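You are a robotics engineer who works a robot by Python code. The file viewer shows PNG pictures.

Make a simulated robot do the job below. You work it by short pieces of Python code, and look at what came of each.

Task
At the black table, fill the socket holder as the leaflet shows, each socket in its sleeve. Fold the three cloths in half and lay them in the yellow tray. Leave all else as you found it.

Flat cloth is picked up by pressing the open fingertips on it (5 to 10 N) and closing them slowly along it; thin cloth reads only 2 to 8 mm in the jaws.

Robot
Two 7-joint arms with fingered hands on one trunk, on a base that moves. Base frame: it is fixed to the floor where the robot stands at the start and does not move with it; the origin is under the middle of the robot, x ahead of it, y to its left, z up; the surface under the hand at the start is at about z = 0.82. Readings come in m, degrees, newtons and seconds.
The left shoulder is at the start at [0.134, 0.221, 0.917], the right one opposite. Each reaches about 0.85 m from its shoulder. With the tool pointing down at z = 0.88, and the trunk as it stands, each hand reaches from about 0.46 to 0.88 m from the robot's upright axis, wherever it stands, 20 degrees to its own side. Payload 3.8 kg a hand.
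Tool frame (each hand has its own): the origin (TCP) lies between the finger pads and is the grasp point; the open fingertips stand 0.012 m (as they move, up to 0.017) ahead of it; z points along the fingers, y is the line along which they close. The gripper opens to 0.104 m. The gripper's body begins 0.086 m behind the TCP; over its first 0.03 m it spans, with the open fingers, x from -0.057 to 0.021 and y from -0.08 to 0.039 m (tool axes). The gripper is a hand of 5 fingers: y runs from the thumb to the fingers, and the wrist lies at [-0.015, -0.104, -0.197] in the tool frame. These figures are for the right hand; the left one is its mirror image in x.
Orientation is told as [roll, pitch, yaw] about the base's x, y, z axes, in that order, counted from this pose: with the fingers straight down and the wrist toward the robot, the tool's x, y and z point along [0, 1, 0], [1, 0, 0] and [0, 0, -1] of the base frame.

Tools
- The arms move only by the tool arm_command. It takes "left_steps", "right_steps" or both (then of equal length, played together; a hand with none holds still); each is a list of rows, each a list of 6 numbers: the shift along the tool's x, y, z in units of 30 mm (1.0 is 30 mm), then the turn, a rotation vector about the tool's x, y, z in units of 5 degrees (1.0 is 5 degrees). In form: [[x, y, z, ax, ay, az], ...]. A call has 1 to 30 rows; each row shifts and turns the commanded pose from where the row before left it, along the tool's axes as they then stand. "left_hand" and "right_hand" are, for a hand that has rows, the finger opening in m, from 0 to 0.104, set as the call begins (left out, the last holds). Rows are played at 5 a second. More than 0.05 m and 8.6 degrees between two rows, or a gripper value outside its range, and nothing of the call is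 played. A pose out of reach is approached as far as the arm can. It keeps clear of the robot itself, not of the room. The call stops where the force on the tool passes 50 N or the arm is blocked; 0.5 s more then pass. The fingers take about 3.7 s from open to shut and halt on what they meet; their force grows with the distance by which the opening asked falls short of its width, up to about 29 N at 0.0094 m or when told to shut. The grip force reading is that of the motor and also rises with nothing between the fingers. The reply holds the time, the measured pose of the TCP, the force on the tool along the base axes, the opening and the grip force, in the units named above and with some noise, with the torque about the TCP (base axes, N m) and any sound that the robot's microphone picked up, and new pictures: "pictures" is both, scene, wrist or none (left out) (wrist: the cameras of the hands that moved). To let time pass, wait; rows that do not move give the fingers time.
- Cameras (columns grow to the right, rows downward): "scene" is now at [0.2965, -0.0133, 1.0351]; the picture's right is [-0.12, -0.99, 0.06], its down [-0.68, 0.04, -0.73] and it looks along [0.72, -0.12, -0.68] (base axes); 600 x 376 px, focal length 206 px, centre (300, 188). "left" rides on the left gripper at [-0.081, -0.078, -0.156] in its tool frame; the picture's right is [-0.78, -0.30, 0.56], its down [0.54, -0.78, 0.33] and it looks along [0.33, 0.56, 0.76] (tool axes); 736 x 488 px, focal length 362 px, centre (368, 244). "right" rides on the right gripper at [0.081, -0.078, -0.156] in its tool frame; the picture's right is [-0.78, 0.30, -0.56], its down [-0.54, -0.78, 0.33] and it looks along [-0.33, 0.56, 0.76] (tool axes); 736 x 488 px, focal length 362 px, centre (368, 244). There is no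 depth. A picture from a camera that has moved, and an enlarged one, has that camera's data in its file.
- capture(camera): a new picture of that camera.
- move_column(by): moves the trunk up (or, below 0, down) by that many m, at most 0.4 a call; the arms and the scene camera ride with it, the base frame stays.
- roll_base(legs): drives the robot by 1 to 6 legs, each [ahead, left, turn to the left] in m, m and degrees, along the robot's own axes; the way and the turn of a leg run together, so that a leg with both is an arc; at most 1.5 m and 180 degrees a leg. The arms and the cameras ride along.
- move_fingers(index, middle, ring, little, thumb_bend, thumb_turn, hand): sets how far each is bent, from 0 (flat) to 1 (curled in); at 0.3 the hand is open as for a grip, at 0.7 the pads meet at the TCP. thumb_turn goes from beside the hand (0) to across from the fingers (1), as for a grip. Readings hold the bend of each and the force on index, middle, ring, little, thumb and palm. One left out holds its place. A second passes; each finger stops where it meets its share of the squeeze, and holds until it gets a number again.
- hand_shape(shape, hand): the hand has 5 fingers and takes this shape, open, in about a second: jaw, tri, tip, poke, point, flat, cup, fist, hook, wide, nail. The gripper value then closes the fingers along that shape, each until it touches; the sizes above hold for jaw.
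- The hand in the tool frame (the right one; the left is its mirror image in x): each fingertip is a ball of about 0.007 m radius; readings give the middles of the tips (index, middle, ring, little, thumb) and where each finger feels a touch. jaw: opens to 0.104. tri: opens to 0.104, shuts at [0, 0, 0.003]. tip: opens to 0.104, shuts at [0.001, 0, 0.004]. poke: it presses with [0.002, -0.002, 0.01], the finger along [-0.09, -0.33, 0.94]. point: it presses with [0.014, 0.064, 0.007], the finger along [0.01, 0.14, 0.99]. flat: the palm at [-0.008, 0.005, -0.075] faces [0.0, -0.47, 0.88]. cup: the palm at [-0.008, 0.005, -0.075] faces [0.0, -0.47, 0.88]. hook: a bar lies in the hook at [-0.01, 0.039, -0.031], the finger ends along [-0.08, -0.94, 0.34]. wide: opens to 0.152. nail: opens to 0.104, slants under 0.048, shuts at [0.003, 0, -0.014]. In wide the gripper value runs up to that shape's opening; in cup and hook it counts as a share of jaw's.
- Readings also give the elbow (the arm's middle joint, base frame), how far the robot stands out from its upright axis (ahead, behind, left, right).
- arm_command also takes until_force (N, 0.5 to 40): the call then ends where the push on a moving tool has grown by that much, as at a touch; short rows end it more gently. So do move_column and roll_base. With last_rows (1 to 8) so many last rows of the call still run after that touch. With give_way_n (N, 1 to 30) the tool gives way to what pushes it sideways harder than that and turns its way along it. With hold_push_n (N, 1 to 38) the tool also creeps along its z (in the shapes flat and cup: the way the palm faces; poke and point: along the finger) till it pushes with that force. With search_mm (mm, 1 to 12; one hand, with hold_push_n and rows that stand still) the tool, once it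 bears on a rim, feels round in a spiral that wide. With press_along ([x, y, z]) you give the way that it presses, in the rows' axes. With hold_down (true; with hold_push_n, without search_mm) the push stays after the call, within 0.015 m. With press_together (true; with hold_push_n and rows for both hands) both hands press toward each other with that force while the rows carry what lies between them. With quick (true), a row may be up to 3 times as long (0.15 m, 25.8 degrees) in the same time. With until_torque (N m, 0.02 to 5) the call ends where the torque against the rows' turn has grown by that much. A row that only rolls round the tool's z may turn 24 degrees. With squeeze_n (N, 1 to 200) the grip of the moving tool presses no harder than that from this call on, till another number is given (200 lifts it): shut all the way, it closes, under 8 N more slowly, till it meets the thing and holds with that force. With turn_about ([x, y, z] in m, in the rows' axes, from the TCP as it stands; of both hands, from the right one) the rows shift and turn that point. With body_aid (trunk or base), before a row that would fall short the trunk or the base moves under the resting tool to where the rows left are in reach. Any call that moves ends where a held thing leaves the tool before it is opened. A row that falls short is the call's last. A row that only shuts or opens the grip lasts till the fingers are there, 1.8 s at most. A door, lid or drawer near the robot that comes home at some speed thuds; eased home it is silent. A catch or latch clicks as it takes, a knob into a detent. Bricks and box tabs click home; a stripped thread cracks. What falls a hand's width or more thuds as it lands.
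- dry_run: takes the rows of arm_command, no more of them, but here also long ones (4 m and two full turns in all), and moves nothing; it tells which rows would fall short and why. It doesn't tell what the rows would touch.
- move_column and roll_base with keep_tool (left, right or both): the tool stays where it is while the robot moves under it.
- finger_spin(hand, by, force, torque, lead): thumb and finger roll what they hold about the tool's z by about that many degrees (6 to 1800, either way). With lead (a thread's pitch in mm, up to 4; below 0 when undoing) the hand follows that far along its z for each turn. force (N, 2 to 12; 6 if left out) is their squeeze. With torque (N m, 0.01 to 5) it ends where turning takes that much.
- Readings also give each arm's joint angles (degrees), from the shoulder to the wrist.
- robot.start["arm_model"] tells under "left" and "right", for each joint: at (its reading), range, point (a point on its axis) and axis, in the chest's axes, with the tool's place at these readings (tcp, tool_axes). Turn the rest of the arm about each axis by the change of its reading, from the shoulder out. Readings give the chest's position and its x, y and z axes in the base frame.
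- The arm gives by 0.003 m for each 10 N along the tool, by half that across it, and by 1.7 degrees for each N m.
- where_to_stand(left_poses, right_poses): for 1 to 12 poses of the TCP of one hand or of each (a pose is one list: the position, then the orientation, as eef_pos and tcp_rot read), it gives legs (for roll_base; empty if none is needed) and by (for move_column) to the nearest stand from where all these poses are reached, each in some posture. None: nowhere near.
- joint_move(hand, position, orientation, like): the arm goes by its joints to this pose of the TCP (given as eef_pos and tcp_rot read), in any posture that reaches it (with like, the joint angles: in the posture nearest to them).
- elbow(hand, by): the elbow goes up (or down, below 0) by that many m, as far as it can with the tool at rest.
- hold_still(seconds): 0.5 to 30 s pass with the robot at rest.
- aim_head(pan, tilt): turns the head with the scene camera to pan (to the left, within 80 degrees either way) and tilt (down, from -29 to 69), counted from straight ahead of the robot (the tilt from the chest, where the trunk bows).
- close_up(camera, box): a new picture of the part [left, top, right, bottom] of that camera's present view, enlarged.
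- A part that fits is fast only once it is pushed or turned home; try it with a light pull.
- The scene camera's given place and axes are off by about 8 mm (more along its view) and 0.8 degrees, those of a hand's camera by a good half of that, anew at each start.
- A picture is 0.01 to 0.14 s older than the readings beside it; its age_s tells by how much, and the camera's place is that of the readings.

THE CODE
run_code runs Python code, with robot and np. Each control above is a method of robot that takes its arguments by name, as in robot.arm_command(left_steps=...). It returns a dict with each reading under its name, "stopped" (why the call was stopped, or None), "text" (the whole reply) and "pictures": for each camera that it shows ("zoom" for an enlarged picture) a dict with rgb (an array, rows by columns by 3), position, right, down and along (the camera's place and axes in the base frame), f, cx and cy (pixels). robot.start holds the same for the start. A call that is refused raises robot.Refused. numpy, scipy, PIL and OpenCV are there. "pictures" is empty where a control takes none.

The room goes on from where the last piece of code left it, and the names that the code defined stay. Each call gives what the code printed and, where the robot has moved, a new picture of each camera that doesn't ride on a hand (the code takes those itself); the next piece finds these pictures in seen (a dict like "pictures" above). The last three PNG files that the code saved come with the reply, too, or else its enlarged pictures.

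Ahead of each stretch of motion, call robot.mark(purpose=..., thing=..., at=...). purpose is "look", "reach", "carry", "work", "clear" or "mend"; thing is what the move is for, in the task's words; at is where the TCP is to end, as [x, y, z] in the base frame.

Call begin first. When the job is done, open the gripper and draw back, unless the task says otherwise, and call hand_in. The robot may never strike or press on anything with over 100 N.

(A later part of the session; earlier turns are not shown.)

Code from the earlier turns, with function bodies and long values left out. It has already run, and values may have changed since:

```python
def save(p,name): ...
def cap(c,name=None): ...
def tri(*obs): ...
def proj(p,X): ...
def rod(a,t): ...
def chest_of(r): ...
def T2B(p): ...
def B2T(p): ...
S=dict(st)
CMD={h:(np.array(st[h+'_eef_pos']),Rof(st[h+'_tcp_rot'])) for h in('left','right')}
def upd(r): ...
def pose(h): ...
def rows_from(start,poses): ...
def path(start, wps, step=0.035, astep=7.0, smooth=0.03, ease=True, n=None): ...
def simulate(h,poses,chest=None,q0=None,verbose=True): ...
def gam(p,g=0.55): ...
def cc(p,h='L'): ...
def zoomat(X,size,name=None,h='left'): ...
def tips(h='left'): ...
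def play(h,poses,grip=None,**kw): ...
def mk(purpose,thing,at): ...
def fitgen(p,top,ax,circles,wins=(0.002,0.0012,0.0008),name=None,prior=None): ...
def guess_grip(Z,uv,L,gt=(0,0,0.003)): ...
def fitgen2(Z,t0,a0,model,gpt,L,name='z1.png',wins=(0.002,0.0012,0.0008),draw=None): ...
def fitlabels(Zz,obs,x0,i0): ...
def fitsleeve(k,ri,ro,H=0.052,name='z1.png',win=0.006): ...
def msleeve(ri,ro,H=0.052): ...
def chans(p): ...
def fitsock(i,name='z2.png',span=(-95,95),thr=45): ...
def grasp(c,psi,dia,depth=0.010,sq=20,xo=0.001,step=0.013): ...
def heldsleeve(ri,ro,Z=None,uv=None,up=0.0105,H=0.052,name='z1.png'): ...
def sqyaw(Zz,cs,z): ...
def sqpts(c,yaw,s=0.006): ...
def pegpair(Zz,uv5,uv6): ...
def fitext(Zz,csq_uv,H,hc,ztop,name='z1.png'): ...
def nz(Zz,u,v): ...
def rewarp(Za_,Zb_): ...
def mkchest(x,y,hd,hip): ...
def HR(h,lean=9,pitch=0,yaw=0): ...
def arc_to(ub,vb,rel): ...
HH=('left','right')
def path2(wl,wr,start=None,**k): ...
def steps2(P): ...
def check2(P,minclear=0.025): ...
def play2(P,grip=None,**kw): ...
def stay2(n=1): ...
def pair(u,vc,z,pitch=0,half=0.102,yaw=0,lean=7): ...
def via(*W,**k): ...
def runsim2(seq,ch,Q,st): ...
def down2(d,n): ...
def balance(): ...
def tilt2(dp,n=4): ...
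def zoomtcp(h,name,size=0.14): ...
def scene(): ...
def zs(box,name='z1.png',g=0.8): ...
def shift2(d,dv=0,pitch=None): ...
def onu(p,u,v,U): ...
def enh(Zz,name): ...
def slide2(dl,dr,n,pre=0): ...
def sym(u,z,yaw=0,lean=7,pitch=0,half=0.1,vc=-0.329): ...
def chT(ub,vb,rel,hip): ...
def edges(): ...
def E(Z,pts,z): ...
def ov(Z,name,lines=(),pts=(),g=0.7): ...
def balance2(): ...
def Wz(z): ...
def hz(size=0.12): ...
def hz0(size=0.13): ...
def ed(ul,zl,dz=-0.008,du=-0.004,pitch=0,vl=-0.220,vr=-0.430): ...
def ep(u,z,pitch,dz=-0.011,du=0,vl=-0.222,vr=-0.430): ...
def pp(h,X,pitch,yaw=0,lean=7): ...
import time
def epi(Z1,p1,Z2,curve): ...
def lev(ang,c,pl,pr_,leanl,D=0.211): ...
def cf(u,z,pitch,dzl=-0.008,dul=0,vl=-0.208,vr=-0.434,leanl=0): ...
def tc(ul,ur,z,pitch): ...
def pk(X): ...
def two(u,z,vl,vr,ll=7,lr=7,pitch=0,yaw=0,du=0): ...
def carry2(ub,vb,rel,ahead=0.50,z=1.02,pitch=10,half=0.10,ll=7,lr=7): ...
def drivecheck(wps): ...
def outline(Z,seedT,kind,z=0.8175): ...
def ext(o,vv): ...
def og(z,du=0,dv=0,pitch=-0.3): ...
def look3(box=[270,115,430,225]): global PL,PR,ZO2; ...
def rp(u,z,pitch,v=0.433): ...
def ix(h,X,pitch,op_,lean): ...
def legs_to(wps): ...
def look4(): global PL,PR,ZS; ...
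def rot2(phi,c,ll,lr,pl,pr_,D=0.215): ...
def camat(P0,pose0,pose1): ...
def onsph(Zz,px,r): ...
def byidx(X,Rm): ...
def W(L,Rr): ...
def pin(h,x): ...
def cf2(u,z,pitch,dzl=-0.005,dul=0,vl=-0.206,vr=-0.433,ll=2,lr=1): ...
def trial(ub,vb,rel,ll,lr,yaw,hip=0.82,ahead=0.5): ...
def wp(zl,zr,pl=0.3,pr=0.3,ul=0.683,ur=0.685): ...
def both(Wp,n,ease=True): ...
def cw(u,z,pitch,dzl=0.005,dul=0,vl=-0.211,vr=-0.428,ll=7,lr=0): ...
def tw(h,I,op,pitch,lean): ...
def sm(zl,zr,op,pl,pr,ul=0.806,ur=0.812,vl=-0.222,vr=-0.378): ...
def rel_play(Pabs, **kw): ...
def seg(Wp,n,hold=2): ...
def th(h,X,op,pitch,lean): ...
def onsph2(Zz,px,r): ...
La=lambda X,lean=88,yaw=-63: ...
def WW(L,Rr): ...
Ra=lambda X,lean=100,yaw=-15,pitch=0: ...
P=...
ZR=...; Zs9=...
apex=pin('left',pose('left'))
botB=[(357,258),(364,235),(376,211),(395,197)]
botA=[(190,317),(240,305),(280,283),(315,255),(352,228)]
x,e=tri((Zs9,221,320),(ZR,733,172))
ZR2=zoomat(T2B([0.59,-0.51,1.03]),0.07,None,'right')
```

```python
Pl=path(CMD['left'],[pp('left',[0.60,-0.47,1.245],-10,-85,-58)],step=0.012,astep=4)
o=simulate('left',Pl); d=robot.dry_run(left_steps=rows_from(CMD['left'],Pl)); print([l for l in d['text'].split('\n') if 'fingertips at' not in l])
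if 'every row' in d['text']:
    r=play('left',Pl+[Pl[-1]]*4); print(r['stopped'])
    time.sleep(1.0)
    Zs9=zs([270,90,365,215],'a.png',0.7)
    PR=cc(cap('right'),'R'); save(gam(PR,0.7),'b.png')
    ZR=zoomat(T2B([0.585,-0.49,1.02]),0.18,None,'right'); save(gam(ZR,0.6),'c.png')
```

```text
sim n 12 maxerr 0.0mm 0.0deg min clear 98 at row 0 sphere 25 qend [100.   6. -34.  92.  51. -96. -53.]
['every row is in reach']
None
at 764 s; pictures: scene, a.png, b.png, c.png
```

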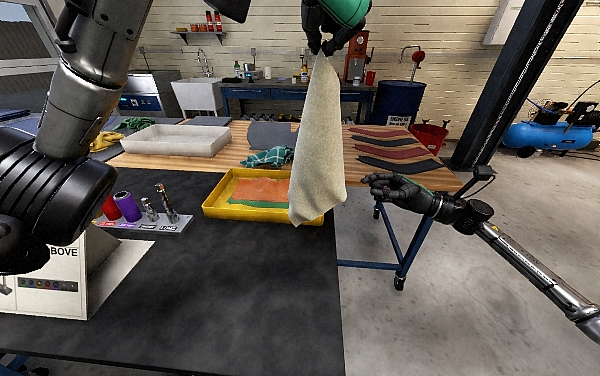

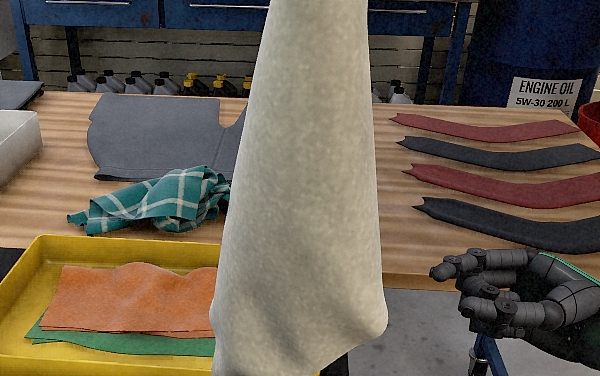

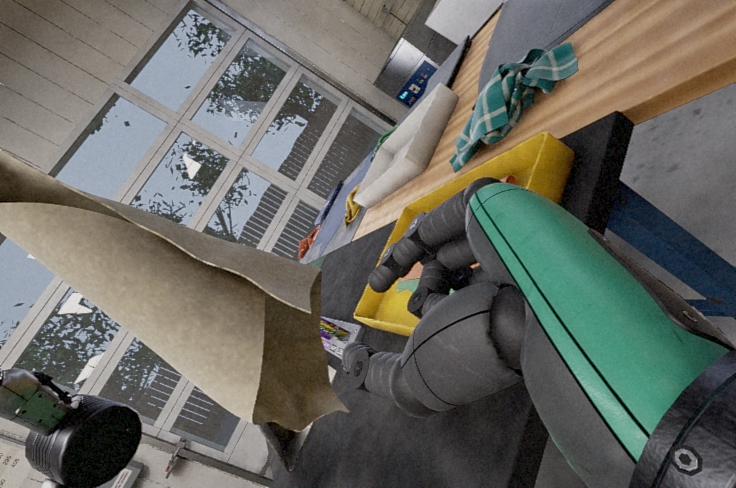

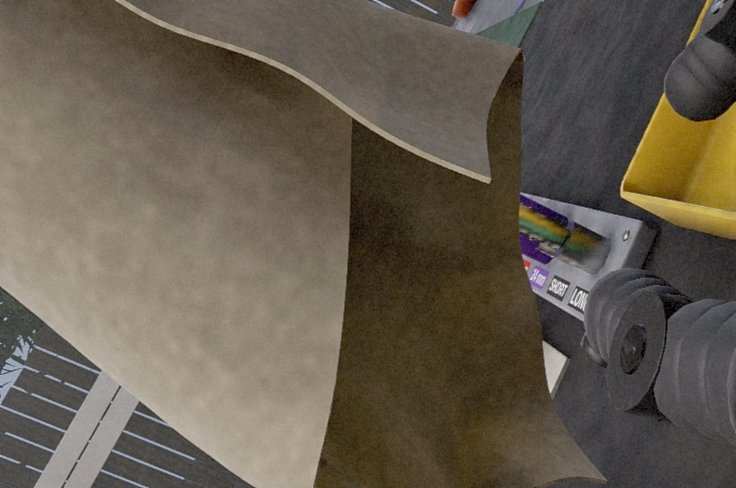

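```python
for X in ([0.60,-0.52,1.03],[0.64,-0.52,1.08],[0.60,-0.52,1.12]):
  for yaw in (40,20,0,-20,-45,-70):
    for lean in (125,):
        Rm=HR('right',lean,0,yaw); X0=np.array(X)+[0,-0.02,-0.05]
        Pr=path(CMD['right'],[Ra(X0,lean,yaw),Ra(X,lean,yaw)],step=0.015,astep=4)
        print(X,yaw,lean,end=' '); o=simulate('right',Pr); d=robot.dry_run(right_steps=rows_from(CMD['right'],Pr[:30]))
        print('       elbow',np.round(B2T(o[-1][5]),2),[l[:90] for l in d['text'].split('\n') if 'fingertips at' not in l])
```

```text
[0.6, -0.52, 1.03] 40 125 sim n 14 maxerr 0.0mm 0.0deg min clear 443 at row 13 sphere 1 qend [  48.   27.  -30.   73.  -24.   66. -163.]
       elbow [ 0.31 -0.81  0.89] ['every row is in reach']
[0.6, -0.52, 1.03] 20 125 sim n 12 maxerr 0.0mm 0.0deg min clear 458 at row 11 sphere 1 qend [  32.   26.  -18.   92.  -33.   44. -167.]
       elbow [ 0.25 -0.81  0.85] ['every row is in reach']
[0.6, -0.52, 1.03] 0 125 sim n 13 maxerr 0.0mm 0.0deg min clear 471 at row 12 sphere 4 qend [  19.   15.   -9.  106.  -53.   27. -166.]
       elbow [ 0.19 -0.77  0.82] ['every row is in reach']
[0.6, -0.52, 1.03] -20 125 sim n 17 maxerr 0.0mm 0.0deg min clear 454 at row 16 sphere 4 qend [  10.  -19.    3.  114.  -90.   31. -163.]
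       elbow [ 0.13 -0.61  0.82] ['every row is in reach']
[0.6, -0.52, 1.03] -45 125 sim n 22 maxerr 25.8mm 7.7deg min clear 434 at row 21 sphere 4 qend [   9.   -0.  -21.  116. -107.  -22. -152.]
       elbow [ 0.13 -0.69  0.8 ] ['right hand would fall short: row 14, 15, 16, 17, 18 (row 14: joint 7 at its end (1 is at t']
[0.6, -0.52, 1.03] -70 125 sim n 28 maxerr 13.2mm 3.5deg min clear 360 at row 27 sphere 10 qend [  12.  -12.  -27.  106. -119.  -47. -162.]
       elbow [ 0.14 -0.63  0.81] ['right hand would fall short: row 15, 16 (row 15: joint 7 at its end (1 is at the shoulder)']
[0.64, -0.52, 1.08] 40 125 sim n 14 maxerr 0.0mm 0.0deg min clear 448 at row 13 sphere 1 qend [  58.   25.  -31.   64.  -25.   67. -159.]
       elbow [ 0.34 -0.8   0.93] ['every row is in reach']
[0.64, -0.52, 1.08] 20 125 sim n 12 maxerr 0.0mm 0.0deg min clear 464 at row 11 sphere 1 qend [  45.   30.  -25.   86.  -27.   41. -166.]
       elbow [ 0.3  -0.82  0.89] ['every row is in reach']
[0.64, -0.52, 1.08] 0 125 sim n 13 maxerr 0.0mm 0.0deg min clear 474 at row 12 sphere 4 qend [  32.   24.  -17.  101.  -42.   19. -166.]
       elbow [ 0.25 -0.81  0.85] ['every row is in reach']
[0.64, -0.52, 1.08] -20 125 sim n 17 maxerr 0.0mm 0.0deg min clear 456 at row 16 sphere 4 qend [  25.   17.  -17.  111.  -61.   -2. -165.]
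       elbow [ 0.22 -0.77  0.82] ['every row is in reach']
[0.64, -0.52, 1.08] -45 125 sim n 22 maxerr 6.7mm 2.4deg min clear 436 at row 21 sphere 4 qend [  15.  -20.   -9.  113. -100.   -3. -171.]
       elbow [ 0.16 -0.6   0.82] ['right hand would fall short: row 16, 20, 21, 22 (row 16: joint 7 at its end (1 is at the s']
[0.64, -0.52, 1.08] -70 125 sim n 28 maxerr 0.0mm 0.0deg min clear 361 at row 27 sphere 10 qend [  21.  -17.  -22.  103. -114.  -41. -169.]
       elbow [ 0.18 -0.6   0.82] ['every row is in reach']
[0.6, -0.52, 1.12] 40 125 sim n 14 maxerr 0.0mm 0.0deg min clear 434 at row 13 sphere 1 qend [  54.   32.  -30.   81.  -23.   57. -155.]
       elbow [ 0.32 -0.83  0.92] ['every row is in reach']
[0.6, -0.52, 1.12] 20 125 sim n 12 maxerr 0.0mm 0.0deg min clear 450 at row 11 sphere 1 qend [  42.   36.  -25.  100.  -25.   32. -161.]
       elbow [ 0.28 -0.85  0.9 ] ['every row is in reach']
[0.6, -0.52, 1.12] 0 125 sim n 13 maxerr 0.0mm 0.0deg min clear 465 at row 12 sphere 1 qend [  32.   34.  -21.  114.  -33.    8. -167.]
       elbow [ 0.24 -0.85  0.87] ['every row is in reach']
[0.6, -0.52, 1.12] -20 125 sim n 17 maxerr 0.0mm 0.0deg min clear 452 at row 16 sphere 4 qend [  27.   29.  -24.  123.  -47.  -16. -171.]
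       elbow [ 0.23 -0.83  0.85] ['every row is in reach']
[0.6, -0.52, 1.12] -45 125 sim n 22 maxerr 0.1mm 0.0deg min clear 432 at row 21 sphere 4 qend [  39.   31.  -44.  124.  -61.  -56. -171.]
       elbow [ 0.27 -0.82  0.87] ['every row is in reach']
[0.6, -0.52, 1.12] -70 125 sim n 28 maxerr 0.1mm 0.0deg min clear 362 at row 27 sphere 10 qend [  75.   29.  -81.  114.  -53. -105. -171.]
       elbow [ 0.37 -0.8   0.97] ['every row is in reach']
at 764 s; pictures: scene
```

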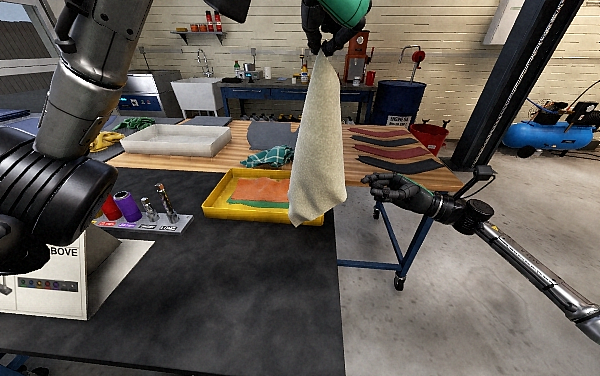

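```python
P=path2([pp('left',[0.60,-0.47,1.27],0,-127,-77)],[Ra([0.612,-0.565,0.985],125,34)],step=0.012,astep=3.5)
print(len(P['left']))
if check2(P):
    mk('mend','white cloth',T2B([0.575,-0.48,1.05]))
    r=play2(P); print(r['stopped'])
    r=upd(robot.hold_still(seconds=1.0))
    Zs9=zs([265,90,365,215],'a.png',0.7)
    PR=cc(cap('right'),'R'); save(gam(PR,0.7),'b.png')
    ZR=zoomat(T2B([0.575,-0.48,1.05]),0.17,None,'right'); save(gam(ZR,0.6),'c.png')
```

```text
16
sim n 16 maxerr 0.0mm 0.0deg min clear 111 at row 12 sphere 25 qend [ 88.  13. -21.  87.  92. -77. -99.]
sim n 16 maxerr 0.0mm 0.0deg min clear 501 at row 15 sphere 1 qend [  43.   29.  -26.   68.  -23.   69. -169.]
['every row is in reach']
left T [ 0.5973 -0.4673  1.2705] miss [ 0.4  0.3 -0.4] F [0.4, 0.1, 0.8] open 0.0 grip 12.3 ff [0.1, 0.1, 0.1, 0.1, 0.0, 0.0] q [88, 14, -21, 87, 93, -77, -99]
right T [ 0.6145 -0.568   0.9826] miss [ 0.6 -0.4 -0.1] F [0.2, 0.0, 0.6] open 0.0316 grip 0.0 ff [0.0, 0.0, 0.1, 0.0, 0.1, 0.1] q [41, 25, -19, 68, -31, 71, -165]
None
at 770 s; pictures: scene, a.png, b.png, c.png
```

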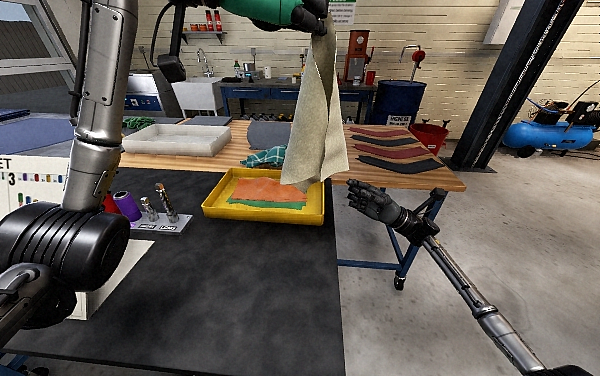

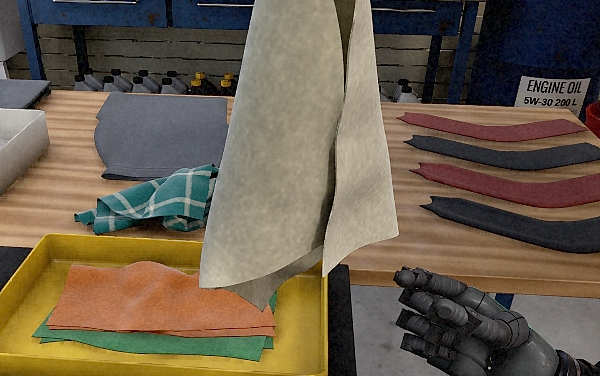

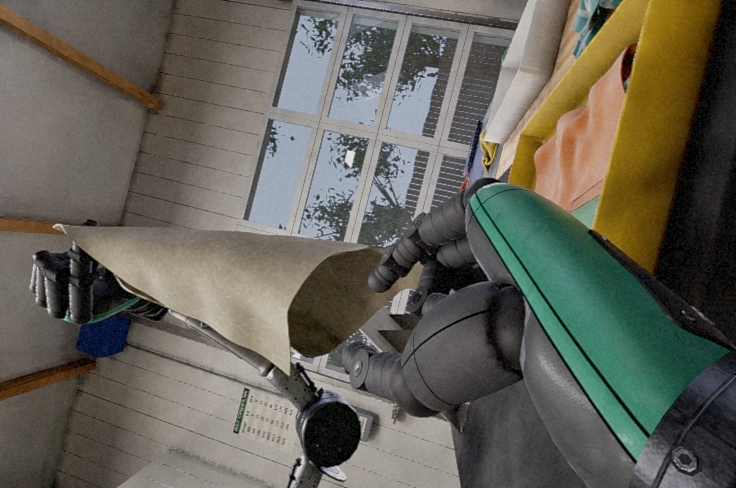

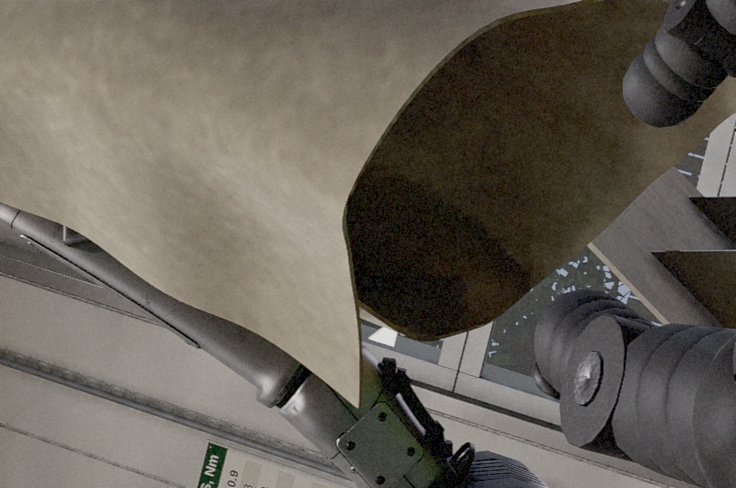

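```python
apex=pin('left',pose('left')); print(B2T(apex))
x,e=tri((Zs9,323,277),(ZR,358,407)); print('C2',B2T(x),e,np.linalg.norm(x-apex))
botB=[(323,277),(345,256),(365,245),(385,240),(398,235)]
for p in [(357,330),(350,260),(346,205),(385,130),(450,55)]: print('bottom C2',epi(ZR,p,Zs9,botB))
botA=[(200,287),(220,288),(245,283),(280,268),(305,254),(323,243)]
for p in [(430,338),(400,328),(380,315),(361,303)]: print('bottom C4',epi(ZR,p,Zs9,botA))
for p in [(280,268),(305,254),(323,243)]: print('bottom C4 b',epi(Zs9,p,ZR,[(470,330),(430,338),(400,328),(380,315),(361,303),(340,285),(320,262)]))
Zs11=zs([300,145,345,195],'a.png',0.6)
ZR2=zoomat(T2B([0.575,-0.485,1.05]),0.07,None,'right'); save(gam(ZR2,0.5),'c.png')
PL=cc(cap('left'),'L'); save(gam(PL,0.7),'b.png')
```

```text
[ 0.6    -0.4698  1.2695]
C2 [ 0.5406 -0.4837  1.0428] [0.0004, 0.0004] 0.23470440367246717
bottom C2 (0.0, array([ 0.561 , -0.4949,  1.0435]), array([340., 260.]))
bottom C2 (0.0, array([ 0.5795, -0.5097,  1.0438]), array([362., 247.]))
bottom C2 (0.0, array([ 0.5944, -0.5268,  1.0415]), array([386., 240.]))
bottom C2 (0.0, array([ 0.6117, -0.5348,  1.0348]), array([394., 237.]))
bottom C2 (0.0, array([ 0.6284, -0.5371,  1.0255]), array([393., 237.]))
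bottom C4 (0.0001, array([ 0.5483, -0.4489,  1.039 ]), array([267., 274.]))
bottom C4 (0.0, array([ 0.5527, -0.4612,  1.0439]), array([287., 264.]))
bottom C4 (0.0, array([ 0.5569, -0.469 ,  1.0471]), array([300., 257.]))
bottom C4 (0.0, array([ 0.5606, -0.476 ,  1.0502]), array([311., 250.]))
bottom C4 b (0.0, array([ 0.5512, -0.457 ,  1.0417]), array([412., 332.]))
bottom C4 b (0.0, array([ 0.5585, -0.4722,  1.0484]), array([372., 310.]))
bottom C4 b (0.0, array([ 0.5652, -0.4832,  1.0532]), array([342., 287.]))
at 770 s; pictures: a.png, c.png, b.png
```

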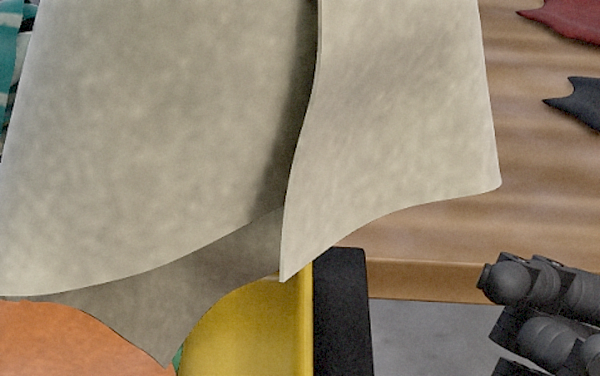

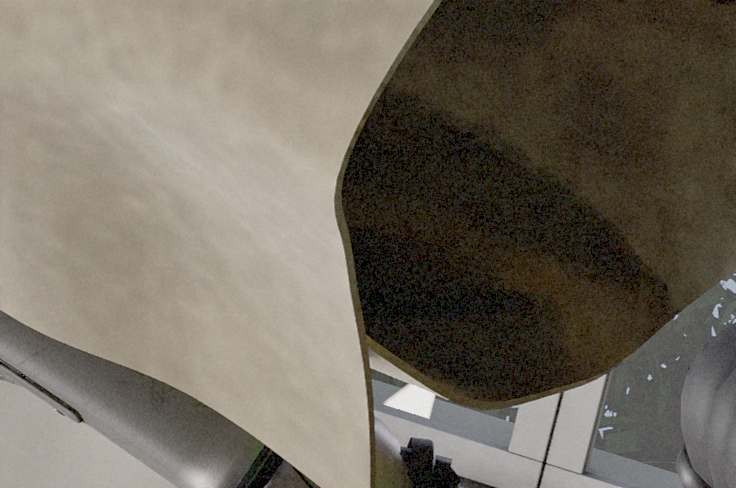

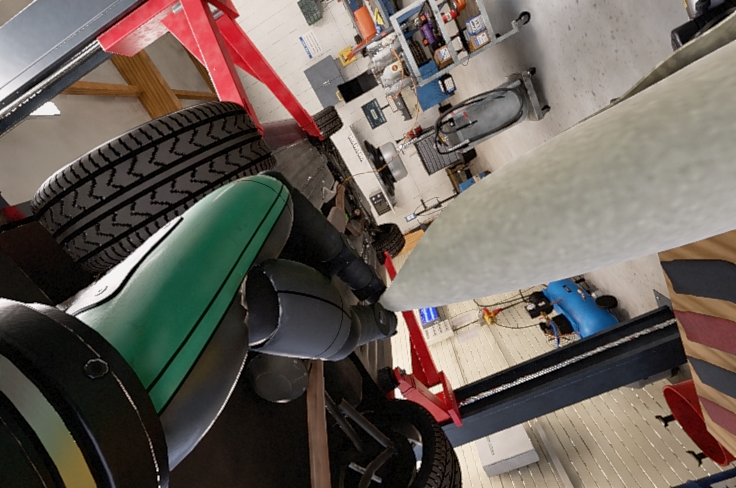

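```python
Rb=lambda X: Ra(X,125,26)
Pr=path(CMD['right'],[Rb([0.570,-0.487,1.005]),Rb([0.559,-0.465,1.025]),Rb([0.558,-0.464,1.058])],step=0.010,astep=4,smooth=0.008)
o=simulate('right',Pr); print(len(Pr),np.round(B2T(o[-1][5]),3))
d=robot.dry_run(right_steps=rows_from(CMD['right'],Pr)); print([l for l in d['text'].split('\n') if 'fingertips at' not in l])
if 'every row' in d['text']:
    mk('mend','white cloth',Pr[-1][0])
    r=play('right',Pr+[Pr[-1]],grip=0.044); print(r['stopped'],[np.round(B2T(t),4).tolist() for t in tips('right')][::4])
    Zs11=zs([290,140,345,200],'a.png',0.6)
    ZR2=zoomat(T2B([0.558,-0.468,1.058]),0.11,None,'right'); save(gam(ZR2,0.55),'c.png')
```

```text
sim n 17 maxerr 0.0mm 0.0deg min clear 385 at row 16 sphere 1 qend [  33.   24.  -23.  100.  -38.   39. -161.]
17 [ 0.253 -0.804  0.849]
['every row is in reach']
None [[0.5843, -0.4505, 1.0564], [0.5317, -0.477, 1.0572]]
at 774 s; pictures: scene, a.png, c.png
```

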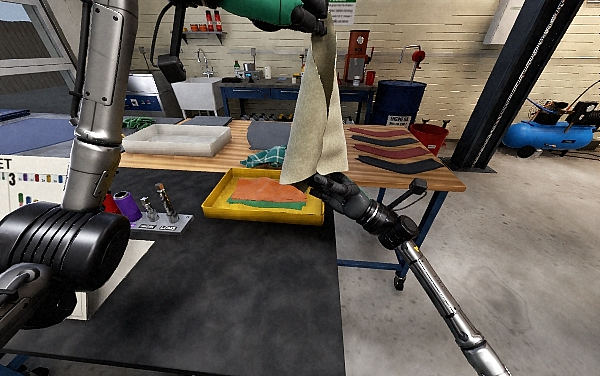

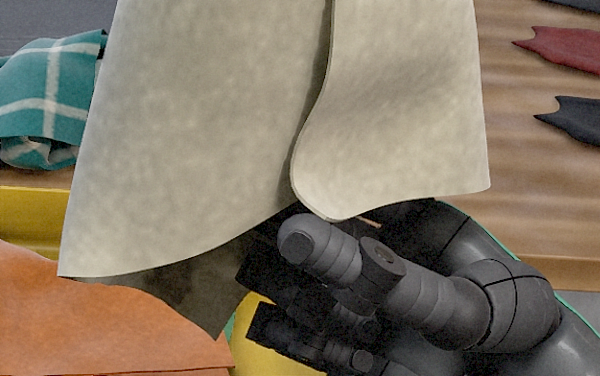

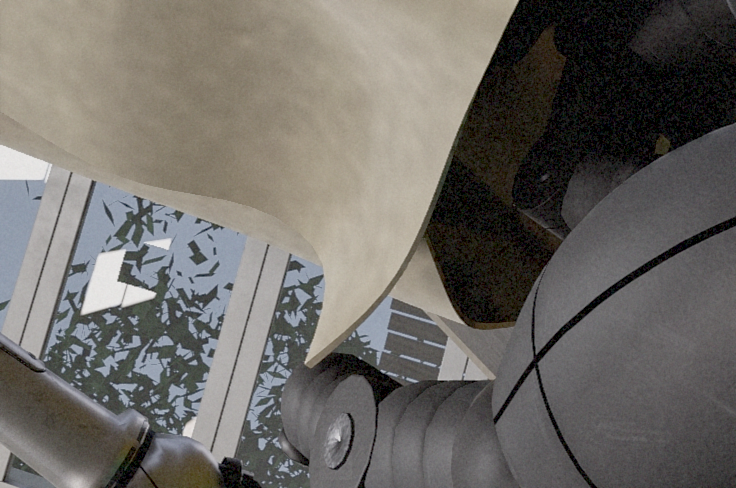

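```python
botA=[(60,275),(110,276),(150,268),(190,256),(230,240),(265,219),(295,202),(330,185)]
for p in [(470,327),(455,303),(440,270),(428,240)]: print('bottom C4',epi(ZR2,p,Zs11,botA))
x,e=tri((ZR2,307,366),(Zs11,335,220)); print('C2',B2T(x),e)
print('pinch',B2T(pin('right',pose('right'))),proj(ZR2,pin('right',pose('right'))),proj(Zs11,pin('right',pose('right'))))
```

```text
bottom C4 (0.0, array([ 0.5481, -0.4459,  1.0416]), array([205., 250.]))
bottom C4 (0.0, array([ 0.5521, -0.4549,  1.0445]), array([236., 236.]))
bottom C4 (0.0, array([ 0.5569, -0.4626,  1.0476]), array([263., 220.]))
bottom C4 (0.0, array([ 0.5611, -0.4691,  1.05  ]), array([285., 208.]))
C2 [ 0.541  -0.4835  1.0595] [0.001, 0.001]
pinch [ 0.5582 -0.4635  1.0574] [379.9252 244.1654] [267.0025 190.0861]
at 774 s; pictures: none, as the robot has not moved
```

```python
tgt=Rb([0.5565,-0.4605,1.0605])
r=play('right',path(CMD['right'],[tgt],n=2,ease=False)+[tgt]*10,grip=0.0,squeeze_n=12)
print(r['stopped'],S['right_opening'],S['right_grip_force'],[np.round(B2T(t),4).tolist() for t in tips('right')][::4],S['right_fingertips'][::4])
Zs11=zs([290,140,345,200],'a.png',0.6)
ZR2=zoomat(T2B([0.558,-0.468,1.058]),0.11,None,'right'); save(gam(ZR2,0.55),'c.png')
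```

```text
None 0.0 12.4 [[0.5606, -0.4602, 1.0633], [0.5481, -0.465, 1.0612]] [[0.0028, 0.0043, 0.0038], [0.0005, -0.0091, 0.0035]]
at 777 s; pictures: scene, a.png, c.png
```

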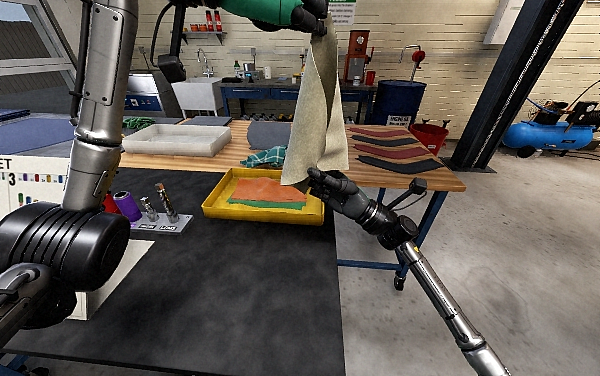

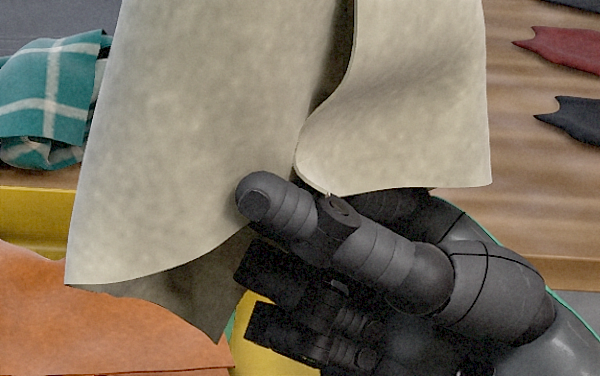

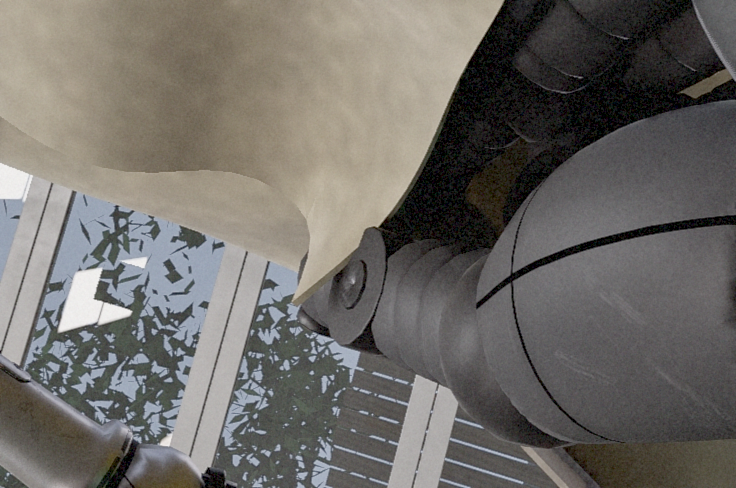

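```python
P=via(W(([0.605,-0.445,1.265],0,-82,-72),([0.545,-0.485,1.066],0,22,112)),
      W(([0.615,-0.36,1.24],3,-40,-45),([0.57,-0.505,1.09],3,18,76)),
      W(([0.635,-0.27,1.185],8,-15,-20),([0.62,-0.48,1.12],8,8,40)),
      W(([0.665,-0.207,1.135],14,0,-5),([0.665,-0.435,1.12],14,0,12)),step=0.016,astep=5.5)
print(len(P['left']),np.round([np.linalg.norm(pin('left',a)-pin('right',b)) for a,b in zip(P['left'],P['right'])],3))
print('cams',np.round([np.linalg.norm(a[0]+a[1]@[-0.081,-0.078,-0.156]-b[0]-b[1]@[0.081,-0.078,-0.156]) for a,b in zip(P['left'],P['right'])],2))
print(check2(P))
for h in HH:
    o=simulate(h,P[h],verbose=False); print(h,[np.round(B2T(x[5]),2).tolist() for x in o[::4]]); print([np.round(x[4]).astype(int).tolist() for x in o[::4]])
```

```text
31 [0.213 0.212 0.21  0.209 0.207 0.205 0.202 0.2   0.198 0.196 0.195 0.193
 0.193 0.192 0.191 0.19  0.189 0.189 0.189 0.19  0.193 0.196 0.2   0.203
 0.207 0.211 0.214 0.218 0.223 0.227 0.228]
cams [0.4  0.4  0.39 0.39 0.37 0.36 0.35 0.33 0.32 0.31 0.3  0.29 0.27 0.26
 0.24 0.22 0.2  0.19 0.17 0.16 0.15 0.14 0.14 0.13 0.12 0.11 0.11 0.1
 0.09 0.09 0.09]
sim n 31 maxerr 0.0mm 0.0deg min clear 94 at row 30 sphere 25 qend [  85.   25.  -22.   88.   31. -100.   13.]
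sim n 31 maxerr 0.0mm 0.0deg min clear 348 at row 30 sphere 11 qend [ 108.   22.  -66.   88. -129.   86. -113.]
Traceback (most recent call last):
  File "code356", line 8, in <module>
    print(check2(P))
          ~~~~~~^^^
  File "code125", line 10, in check2
    d=robot.dry_run(**steps2(P)); t=[l for l in d['text'].split('\n') if 'fingertips at' not in l]; print(t); return ok and 'every row' in d['text']
Refused: the rows must be a list of 1 to 30 entries
at 777 s; pictures: none, as the robot has not moved
```

```python
P=via(W(([0.605,-0.445,1.268],0,-82,-72),([0.545,-0.485,1.063],0,22,112)),
      W(([0.615,-0.355,1.25],3,-40,-45),([0.57,-0.505,1.09],3,18,76)),
      W(([0.635,-0.268,1.19],8,-15,-20),([0.62,-0.48,1.12],8,8,40)),
      W(([0.665,-0.207,1.135],14,0,-5),([0.665,-0.435,1.12],14,0,12)),step=0.016,astep=5.9)
print(len(P['left']),np.round([np.linalg.norm(pin('left',a)-pin('right',b)) for a,b in zip(P['left'],P['right'])],3))
ok=check2(P); print(ok)
for h in HH:
    o=simulate(h,P[h],verbose=False); print(h,[np.round(B2T(x[5]),2).tolist() for x in o[::4]]); print([np.round(x[4]).astype(int).tolist() for x in o[::4]])
```

```text
30 [0.213 0.213 0.213 0.212 0.21  0.209 0.206 0.204 0.202 0.201 0.2   0.2
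 0.201 0.201 0.201 0.201 0.201 0.201 0.201 0.202 0.204 0.207 0.21  0.212
 0.215 0.217 0.22  0.224 0.227 0.228]
sim n 30 maxerr 0.0mm 0.0deg min clear 94 at row 29 sphere 25 qend [  85.   25.  -22.   88.   31. -100.   13.]
sim n 30 maxerr 0.0mm 0.0deg min clear 348 at row 29 sphere 11 qend [ 108.   22.  -66.   88. -129.   86. -113.]
['every row is in reach']
True
left [[0.36, -0.18, 1.05], [0.35, -0.16, 1.06], [0.36, -0.17, 1.09], [0.36, -0.18, 1.12], [0.36, -0.19, 1.13], [0.36, -0.17, 1.11], [0.35, -0.15, 1.08], [0.34, -0.13, 1.04]]
[[88, 15, -22, 89, 90, -75, -96], [90, 19, -29, 102, 67, -72, -68], [96, 18, -37, 105, 47, -82, -44], [102, 15, -39, 99, 39, -96, -28], [105, 14, -39, 89, 36, -106, -16], [101, 17, -35, 87, 34, -109, -5], [94, 21, -29, 86, 33, -107, 5], [86, 25, -23, 88, 31, -101, 13]]
right [[0.25, -0.79, 0.84], [0.26, -0.86, 0.88], [0.28, -0.89, 0.93], [0.3, -0.91, 0.98], [0.33, -0.9, 1.02], [0.36, -0.87, 1.06], [0.39, -0.83, 1.09], [0.41, -0.77, 1.13]]
[[31, 21, -19, 102, -48, 41, -154], [35, 35, -20, 108, -55, 38, -148], [45, 45, -24, 109, -64, 40, -140], [59, 51, -31, 109, -76, 46, -132], [74, 49, -39, 107, -92, 54, -122], [87, 43, -47, 104, -106, 66, -116], [98, 34, -56, 98, -119, 77, -113], [107, 23, -65, 89, -128, 86, -113]]
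at 779 s; pictures: scene
```

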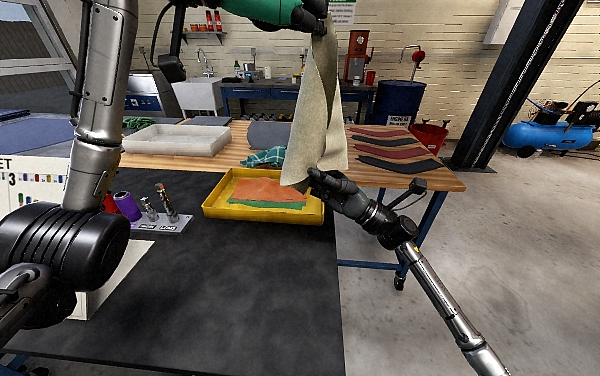

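```python
mk('carry','white cloth',P['left'][-1][0])
r=play2(P); print(r['stopped'],B2T(S['left_elbow']),B2T(S['right_elbow']))
time.sleep(1.5)
Zs=zs([210,60,400,230],'a.png',0.8)
PL=cc(cap('left'),'L'); save(gam(PL,0.8),'b.png'); PR=cc(cap('right'),'R'); save(gam(PR,0.7),'c.png')
```

```text
left T [ 0.664  -0.2068  1.1402] miss [-0.   0.5  1.3] F [0.7, -1.2, 0.1] open 0.0 grip 11.8 ff [0.0, 0.0, 0.1, 0.0, 0.0, 0.0] q [85, 25, -22, 88, 31, -100, 14]
right T [ 0.664  -0.436   1.1233] miss [-0.1 -0.1 -0.5] F [0.0, 1.6, 0.5] open 0.0 grip 11.5 ff [0.0, 0.1, 0.1, 0.0, 0.1, 0.1] q [107, 22, -66, 88, -130, 87, -113]
None [ 0.3351 -0.1287  1.0422] [ 0.4056 -0.7629  1.1329]
at 787 s; pictures: scene, a.png, b.png, c.png
```

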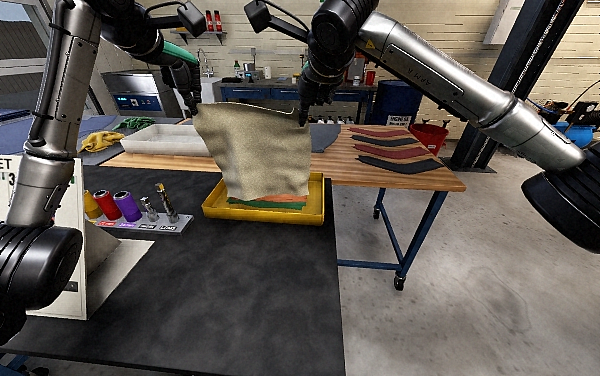

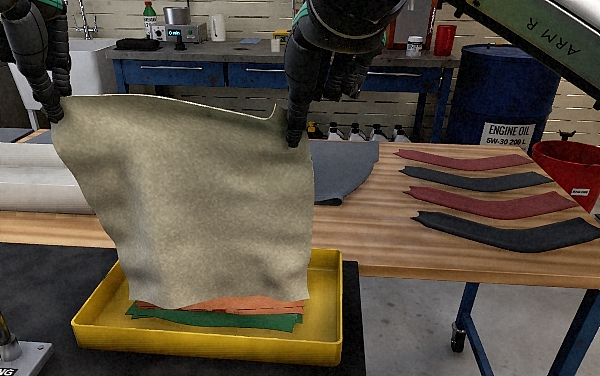

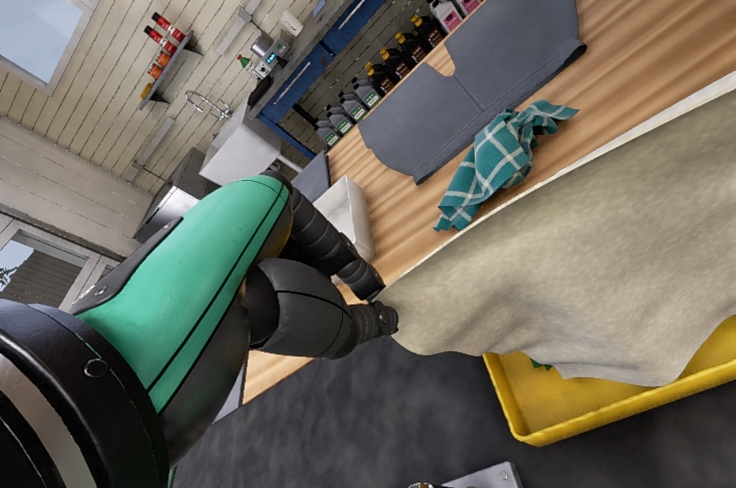

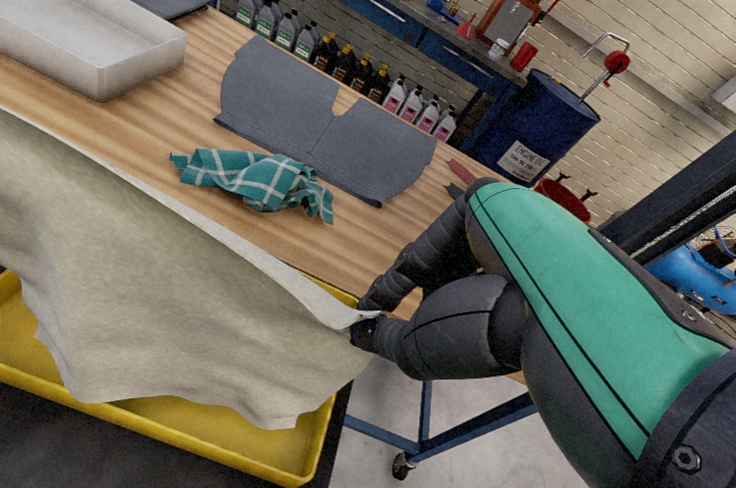

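```python
def cz(u,z,pitch,dzl=0.015,dul=0,vl=-0.208,vr=-0.433,ll=-17,lr=25): return cf2(u,z,pitch,dzl,dul,vl,vr,ll,lr)
Q={h:np.array(S[h+'_joint angles']) for h in HH}
seq=[[cz(0.69,1.10,15)],[cz(0.70,1.07,16),cz(0.735,1.05,20),cz(0.795,1.0,28),cz(0.848,0.955,34)],[cz(0.822,0.93,28),cz(0.79,0.905,22),cz(0.765,0.855,14,dzl=0)],[cz(0.74,0.87,15,vl=-0.19,vr=-0.45,dzl=0),cz(0.72,0.96,13,dzl=0)]]
runsim2(seq,chest_of(S),Q,CMD)
st=dict(CMD); 
for Wq in seq:
    Pq=via(*Wq,start=st)
    for h in HH:
        o=simulate(h,Pq[h],q0=Q[h],verbose=False); Q[h]=o[-1][4]; st[h]=Pq[h][-1]; print(h,'elbow',np.round(B2T(o[-1][5]),3),end='  ')
    a,b=Pq['left'][-1],Pq['right'][-1]; print('cams',round(np.linalg.norm(a[0]+a[1]@[-0.081,-0.078,-0.156]-b[0]-b[1]@[0.081,-0.078,-0.156]),3))
```

```text
| e0 c94/25 sw-50 [86, 24, -31, 86, 22, -96, 12] | e0 c353/11 sw-21 [99, 27, -62, 90, -130, 73, -111]
 | e0 c81/23 sw-50 [76, 16, -38, 58, 1, -47, 27] | e0 c357/11 sw-22 [86, 16, -69, 58, -159, 30, -109]
 | e0 c74/23 sw-47 [66, 21, -39, 71, 11, -64, 20] | e0 c362/11 sw-20 [80, 22, -71, 72, -144, 44, -110]
 | e0 c67/23 sw-47 [70, 26, -35, 86, 17, -82, 17] | e0 c347/11 sw-20 [87, 28, -67, 87, -138, 60, -109]
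left elbow [ 0.339 -0.137  1.042]  right elbow [ 0.402 -0.79   1.095]  cams 0.101
left elbow [ 0.342 -0.18   0.99 ]  right elbow [ 0.405 -0.735  1.024]  cams 0.102
left elbow [ 0.31  -0.156  0.947]  right elbow [ 0.392 -0.768  0.997]  cams 0.107
left elbow [ 0.311 -0.132  0.971]  right elbow [ 0.395 -0.795  1.034]  cams 0.107
at 787 s; pictures: none, as the robot has not moved
```

```python
P=via(cz(0.692,1.108,15),step=0.01,astep=3)
if check2(P):
    mk('carry','white cloth',P['left'][-1][0])
    r=play2({h:P[h]+[P[h][-1]]*2 for h in HH}); print(r['stopped'])
    time.sleep(1.0)
    Zb=zs([205,85,335,220],'a.png',0.8)
    ZL=zoomat(T2B([0.70,-0.25,0.88]),0.26,None,'left'); save(gam(ZL,0.8),'b.png')
    ZR=zoomat(T2B([0.70,-0.39,0.88]),0.26,None,'right'); save(gam(ZR,0.7),'c.png')
```

```text
sim n 6 maxerr 0.0mm 0.0deg min clear 94 at row 0 sphere 25 qend [ 87.  24. -31.  85.  22. -96.  12.]
sim n 6 maxerr 0.0mm 0.0deg min clear 351 at row 0 sphere 11 qend [ 100.   26.  -61.   89. -129.   73. -112.]
['every row is in reach']
left T [ 0.6905 -0.2098  1.1268] miss [-0.6 -0.5  0.1] F [0.4, -0.1, 0.5] open 0.0 grip 12.2 ff [0.0, 0.1, 0.0, 0.0, 0.1, 0.0] q [88, 23, -31, 84, 22, -97, 12]
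right T [ 0.6913 -0.4346  1.1118] miss [0.3 0.1 0.3] F [-0.2, 0.3, 0.2] open 0.0 grip 11.9 ff [0.1, 0.0, 0.0, 0.1, 0.1, 0.0] q [100, 26, -62, 88, -129, 73, -112]
None
at 791 s; pictures: scene, a.png, b.png, c.png
```

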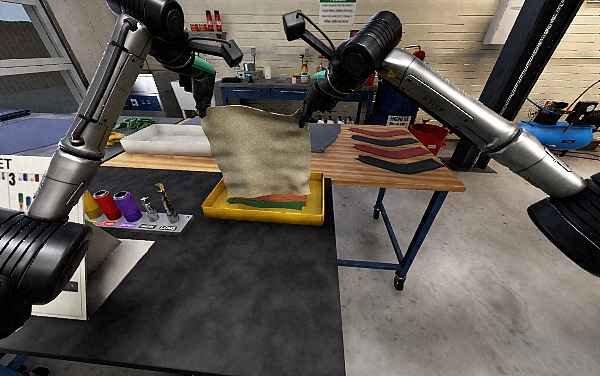

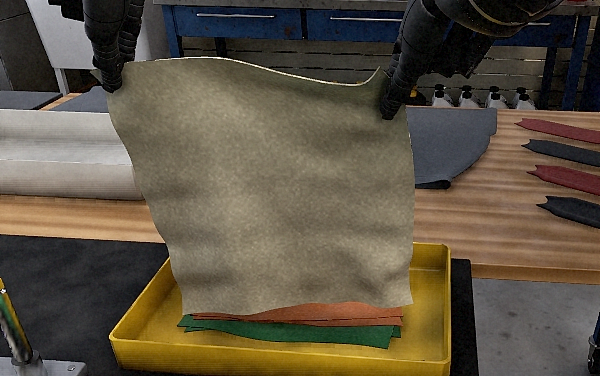

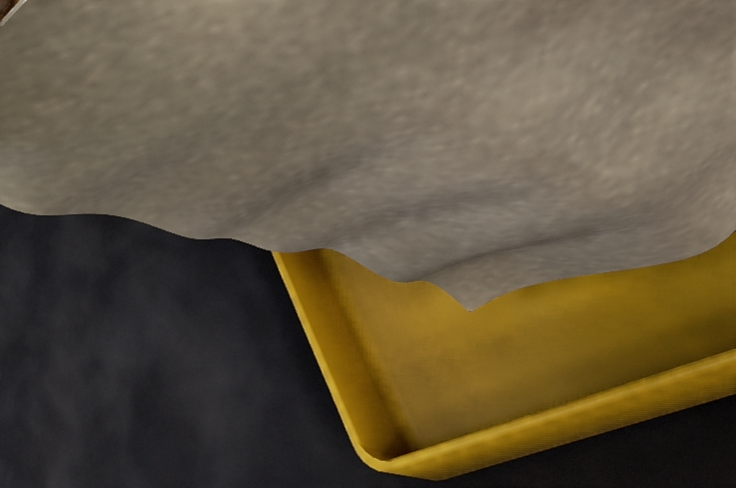

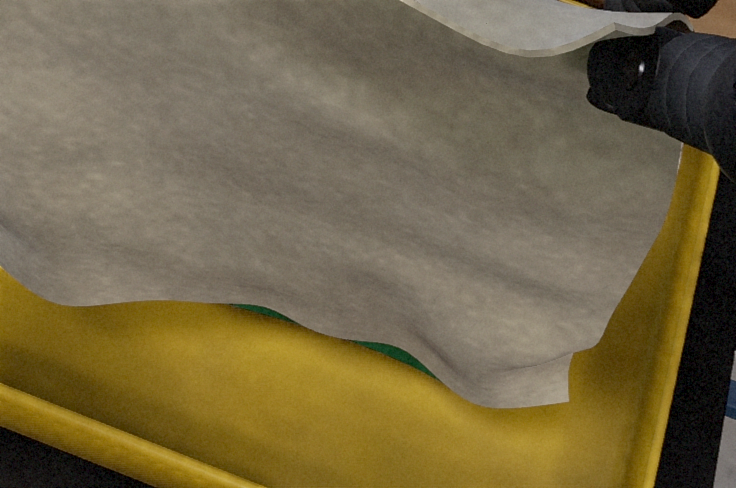

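```python
for n,a,b in [('BL',(Zb,182,314),(ZL,470,310)),('BR',(Zb,412,303),(ZR,568,402))]:
    x,e=tri(a,b); print(n,np.round(B2T(x),4),e)
bot=[(182,314),(225,312),(270,309),(300,304),(345,302),(365,301),(385,308),(412,303)]
for p in [(540,285),(620,270),(700,254)]: print(epi(ZL,p,Zb,bot))
for p in [(70,305),(180,301),(280,315),(400,348),(480,405)]: print(epi(ZR,p,Zb,bot))
print([np.round(B2T(pin(h,pose(h))),4) for h in HH])
Zt=zs([185,90,235,135],'a.png',0.7); Zt2=zs([275,95,325,140],'b.png',0.7)
ZR3=zoomat(pin('right',pose('right'))+T2B([0,0.02,0.01]),0.12,None,'right'); save(gam(ZR3,0.7),'c.png')
```

```text
BL [ 0.6934 -0.2131  0.8757] [0.0002, 0.0002]
BR [ 0.6997 -0.4594  0.9014] [0.0003, 0.0003]
(0.0001, array([ 0.6901, -0.2399,  0.8814]), array([204., 313.]))
(0.0001, array([ 0.6821, -0.2648,  0.8901]), array([224., 312.]))
(0.0004, array([ 0.6755, -0.2861,  0.8979]), array([241., 311.]))
(0.0003, array([ 0.6758, -0.2967,  0.8993]), array([251., 310.]))
(0.0001, array([ 0.6891, -0.3256,  0.8955]), array([282., 307.]))
(0.0004, array([ 0.695 , -0.358 ,  0.8978]), array([314., 303.]))
(0.0001, array([ 0.6973, -0.4005,  0.9013]), array([355., 301.]))
(0.0001, array([ 0.6899, -0.432 ,  0.9004]), array([385., 308.]))
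[array([ 0.6915, -0.2086,  1.1231]), array([ 0.6923, -0.4329,  1.1083])]
at 791 s; pictures: a.png, b.png, c.png
```

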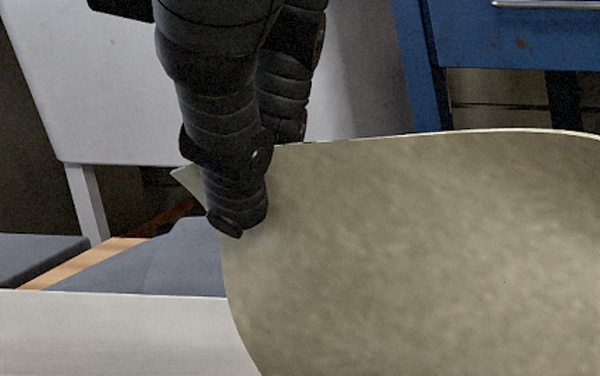

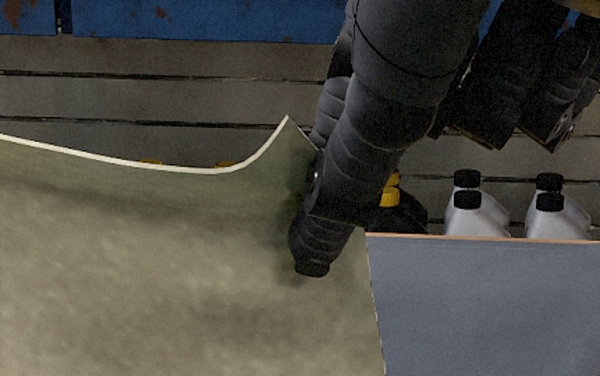

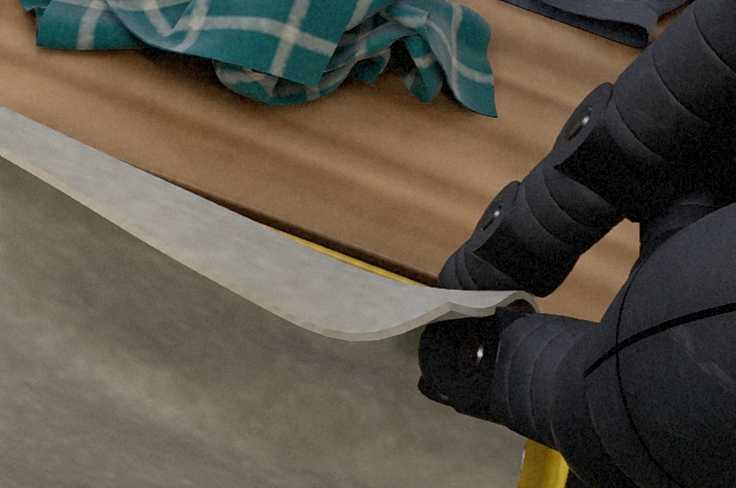

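```python
def cy(L,Rr,pitch,vl=-0.212,vr=-0.434,ll=-14,lr=27): return {'left':pp('left',[L[0],vl,L[1]],pitch,0,ll),'right':pp('right',[Rr[0],vr,Rr[1]],pitch,0,lr)}
P=via(cy((0.697,1.105),(0.694,1.066),16),cy((0.70,1.085),(0.696,1.045),17),step=0.008,astep=3)
print(np.round([np.linalg.norm(pin('left',a)-pin('right',b)) for a,b in zip(P['left'],P['right'])],3))
if check2(P):
    mk('work','white cloth',P['left'][-1][0])
    r=play2({h:P[h]+[P[h][-1]]*2 for h in HH}); print(r['stopped'])
    Zb=zs([205,120,335,225],'a.png',0.8)
    ZL=zoomat(T2B([0.70,-0.25,0.84]),0.26,None,'left'); save(gam(ZL,0.8),'b.png')
    ZR=zoomat(T2B([0.70,-0.39,0.84]),0.26,None,'right'); save(gam(ZR,0.7),'c.png')
```

```text
[0.225 0.224 0.224 0.224 0.224 0.224 0.225 0.225 0.225 0.226]
sim n 10 maxerr 0.0mm 0.0deg min clear 88 at row 9 sphere 24 qend [ 80.  25. -30.  88.  22. -91.  15.]
sim n 10 maxerr 0.0mm 0.0deg min clear 362 at row 9 sphere 11 qend [  92.   30.  -64.   95. -136.   65. -107.]
['every row is in reach']
left T [ 0.6991 -0.2126  1.0886] miss [ 0.3  0.4 -0.1] F [0.6, -0.7, 0.4] open 0.0 grip 12.3 ff [0.0, 0.0, 0.0, 0.0, 0.0, 0.0] q [80, 25, -30, 88, 22, -92, 14]
right T [ 0.6946 -0.4355  1.0481] miss [-0.4  0.3 -0.3] F [0.0, 0.7, 0.4] open 0.0 grip 12.2 ff [0.0, 0.0, 0.0, 0.1, 0.0, 0.0] q [92, 30, -64, 94, -135, 66, -107]
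None
at 794 s; pictures: scene, a.png, b.png, c.png
```

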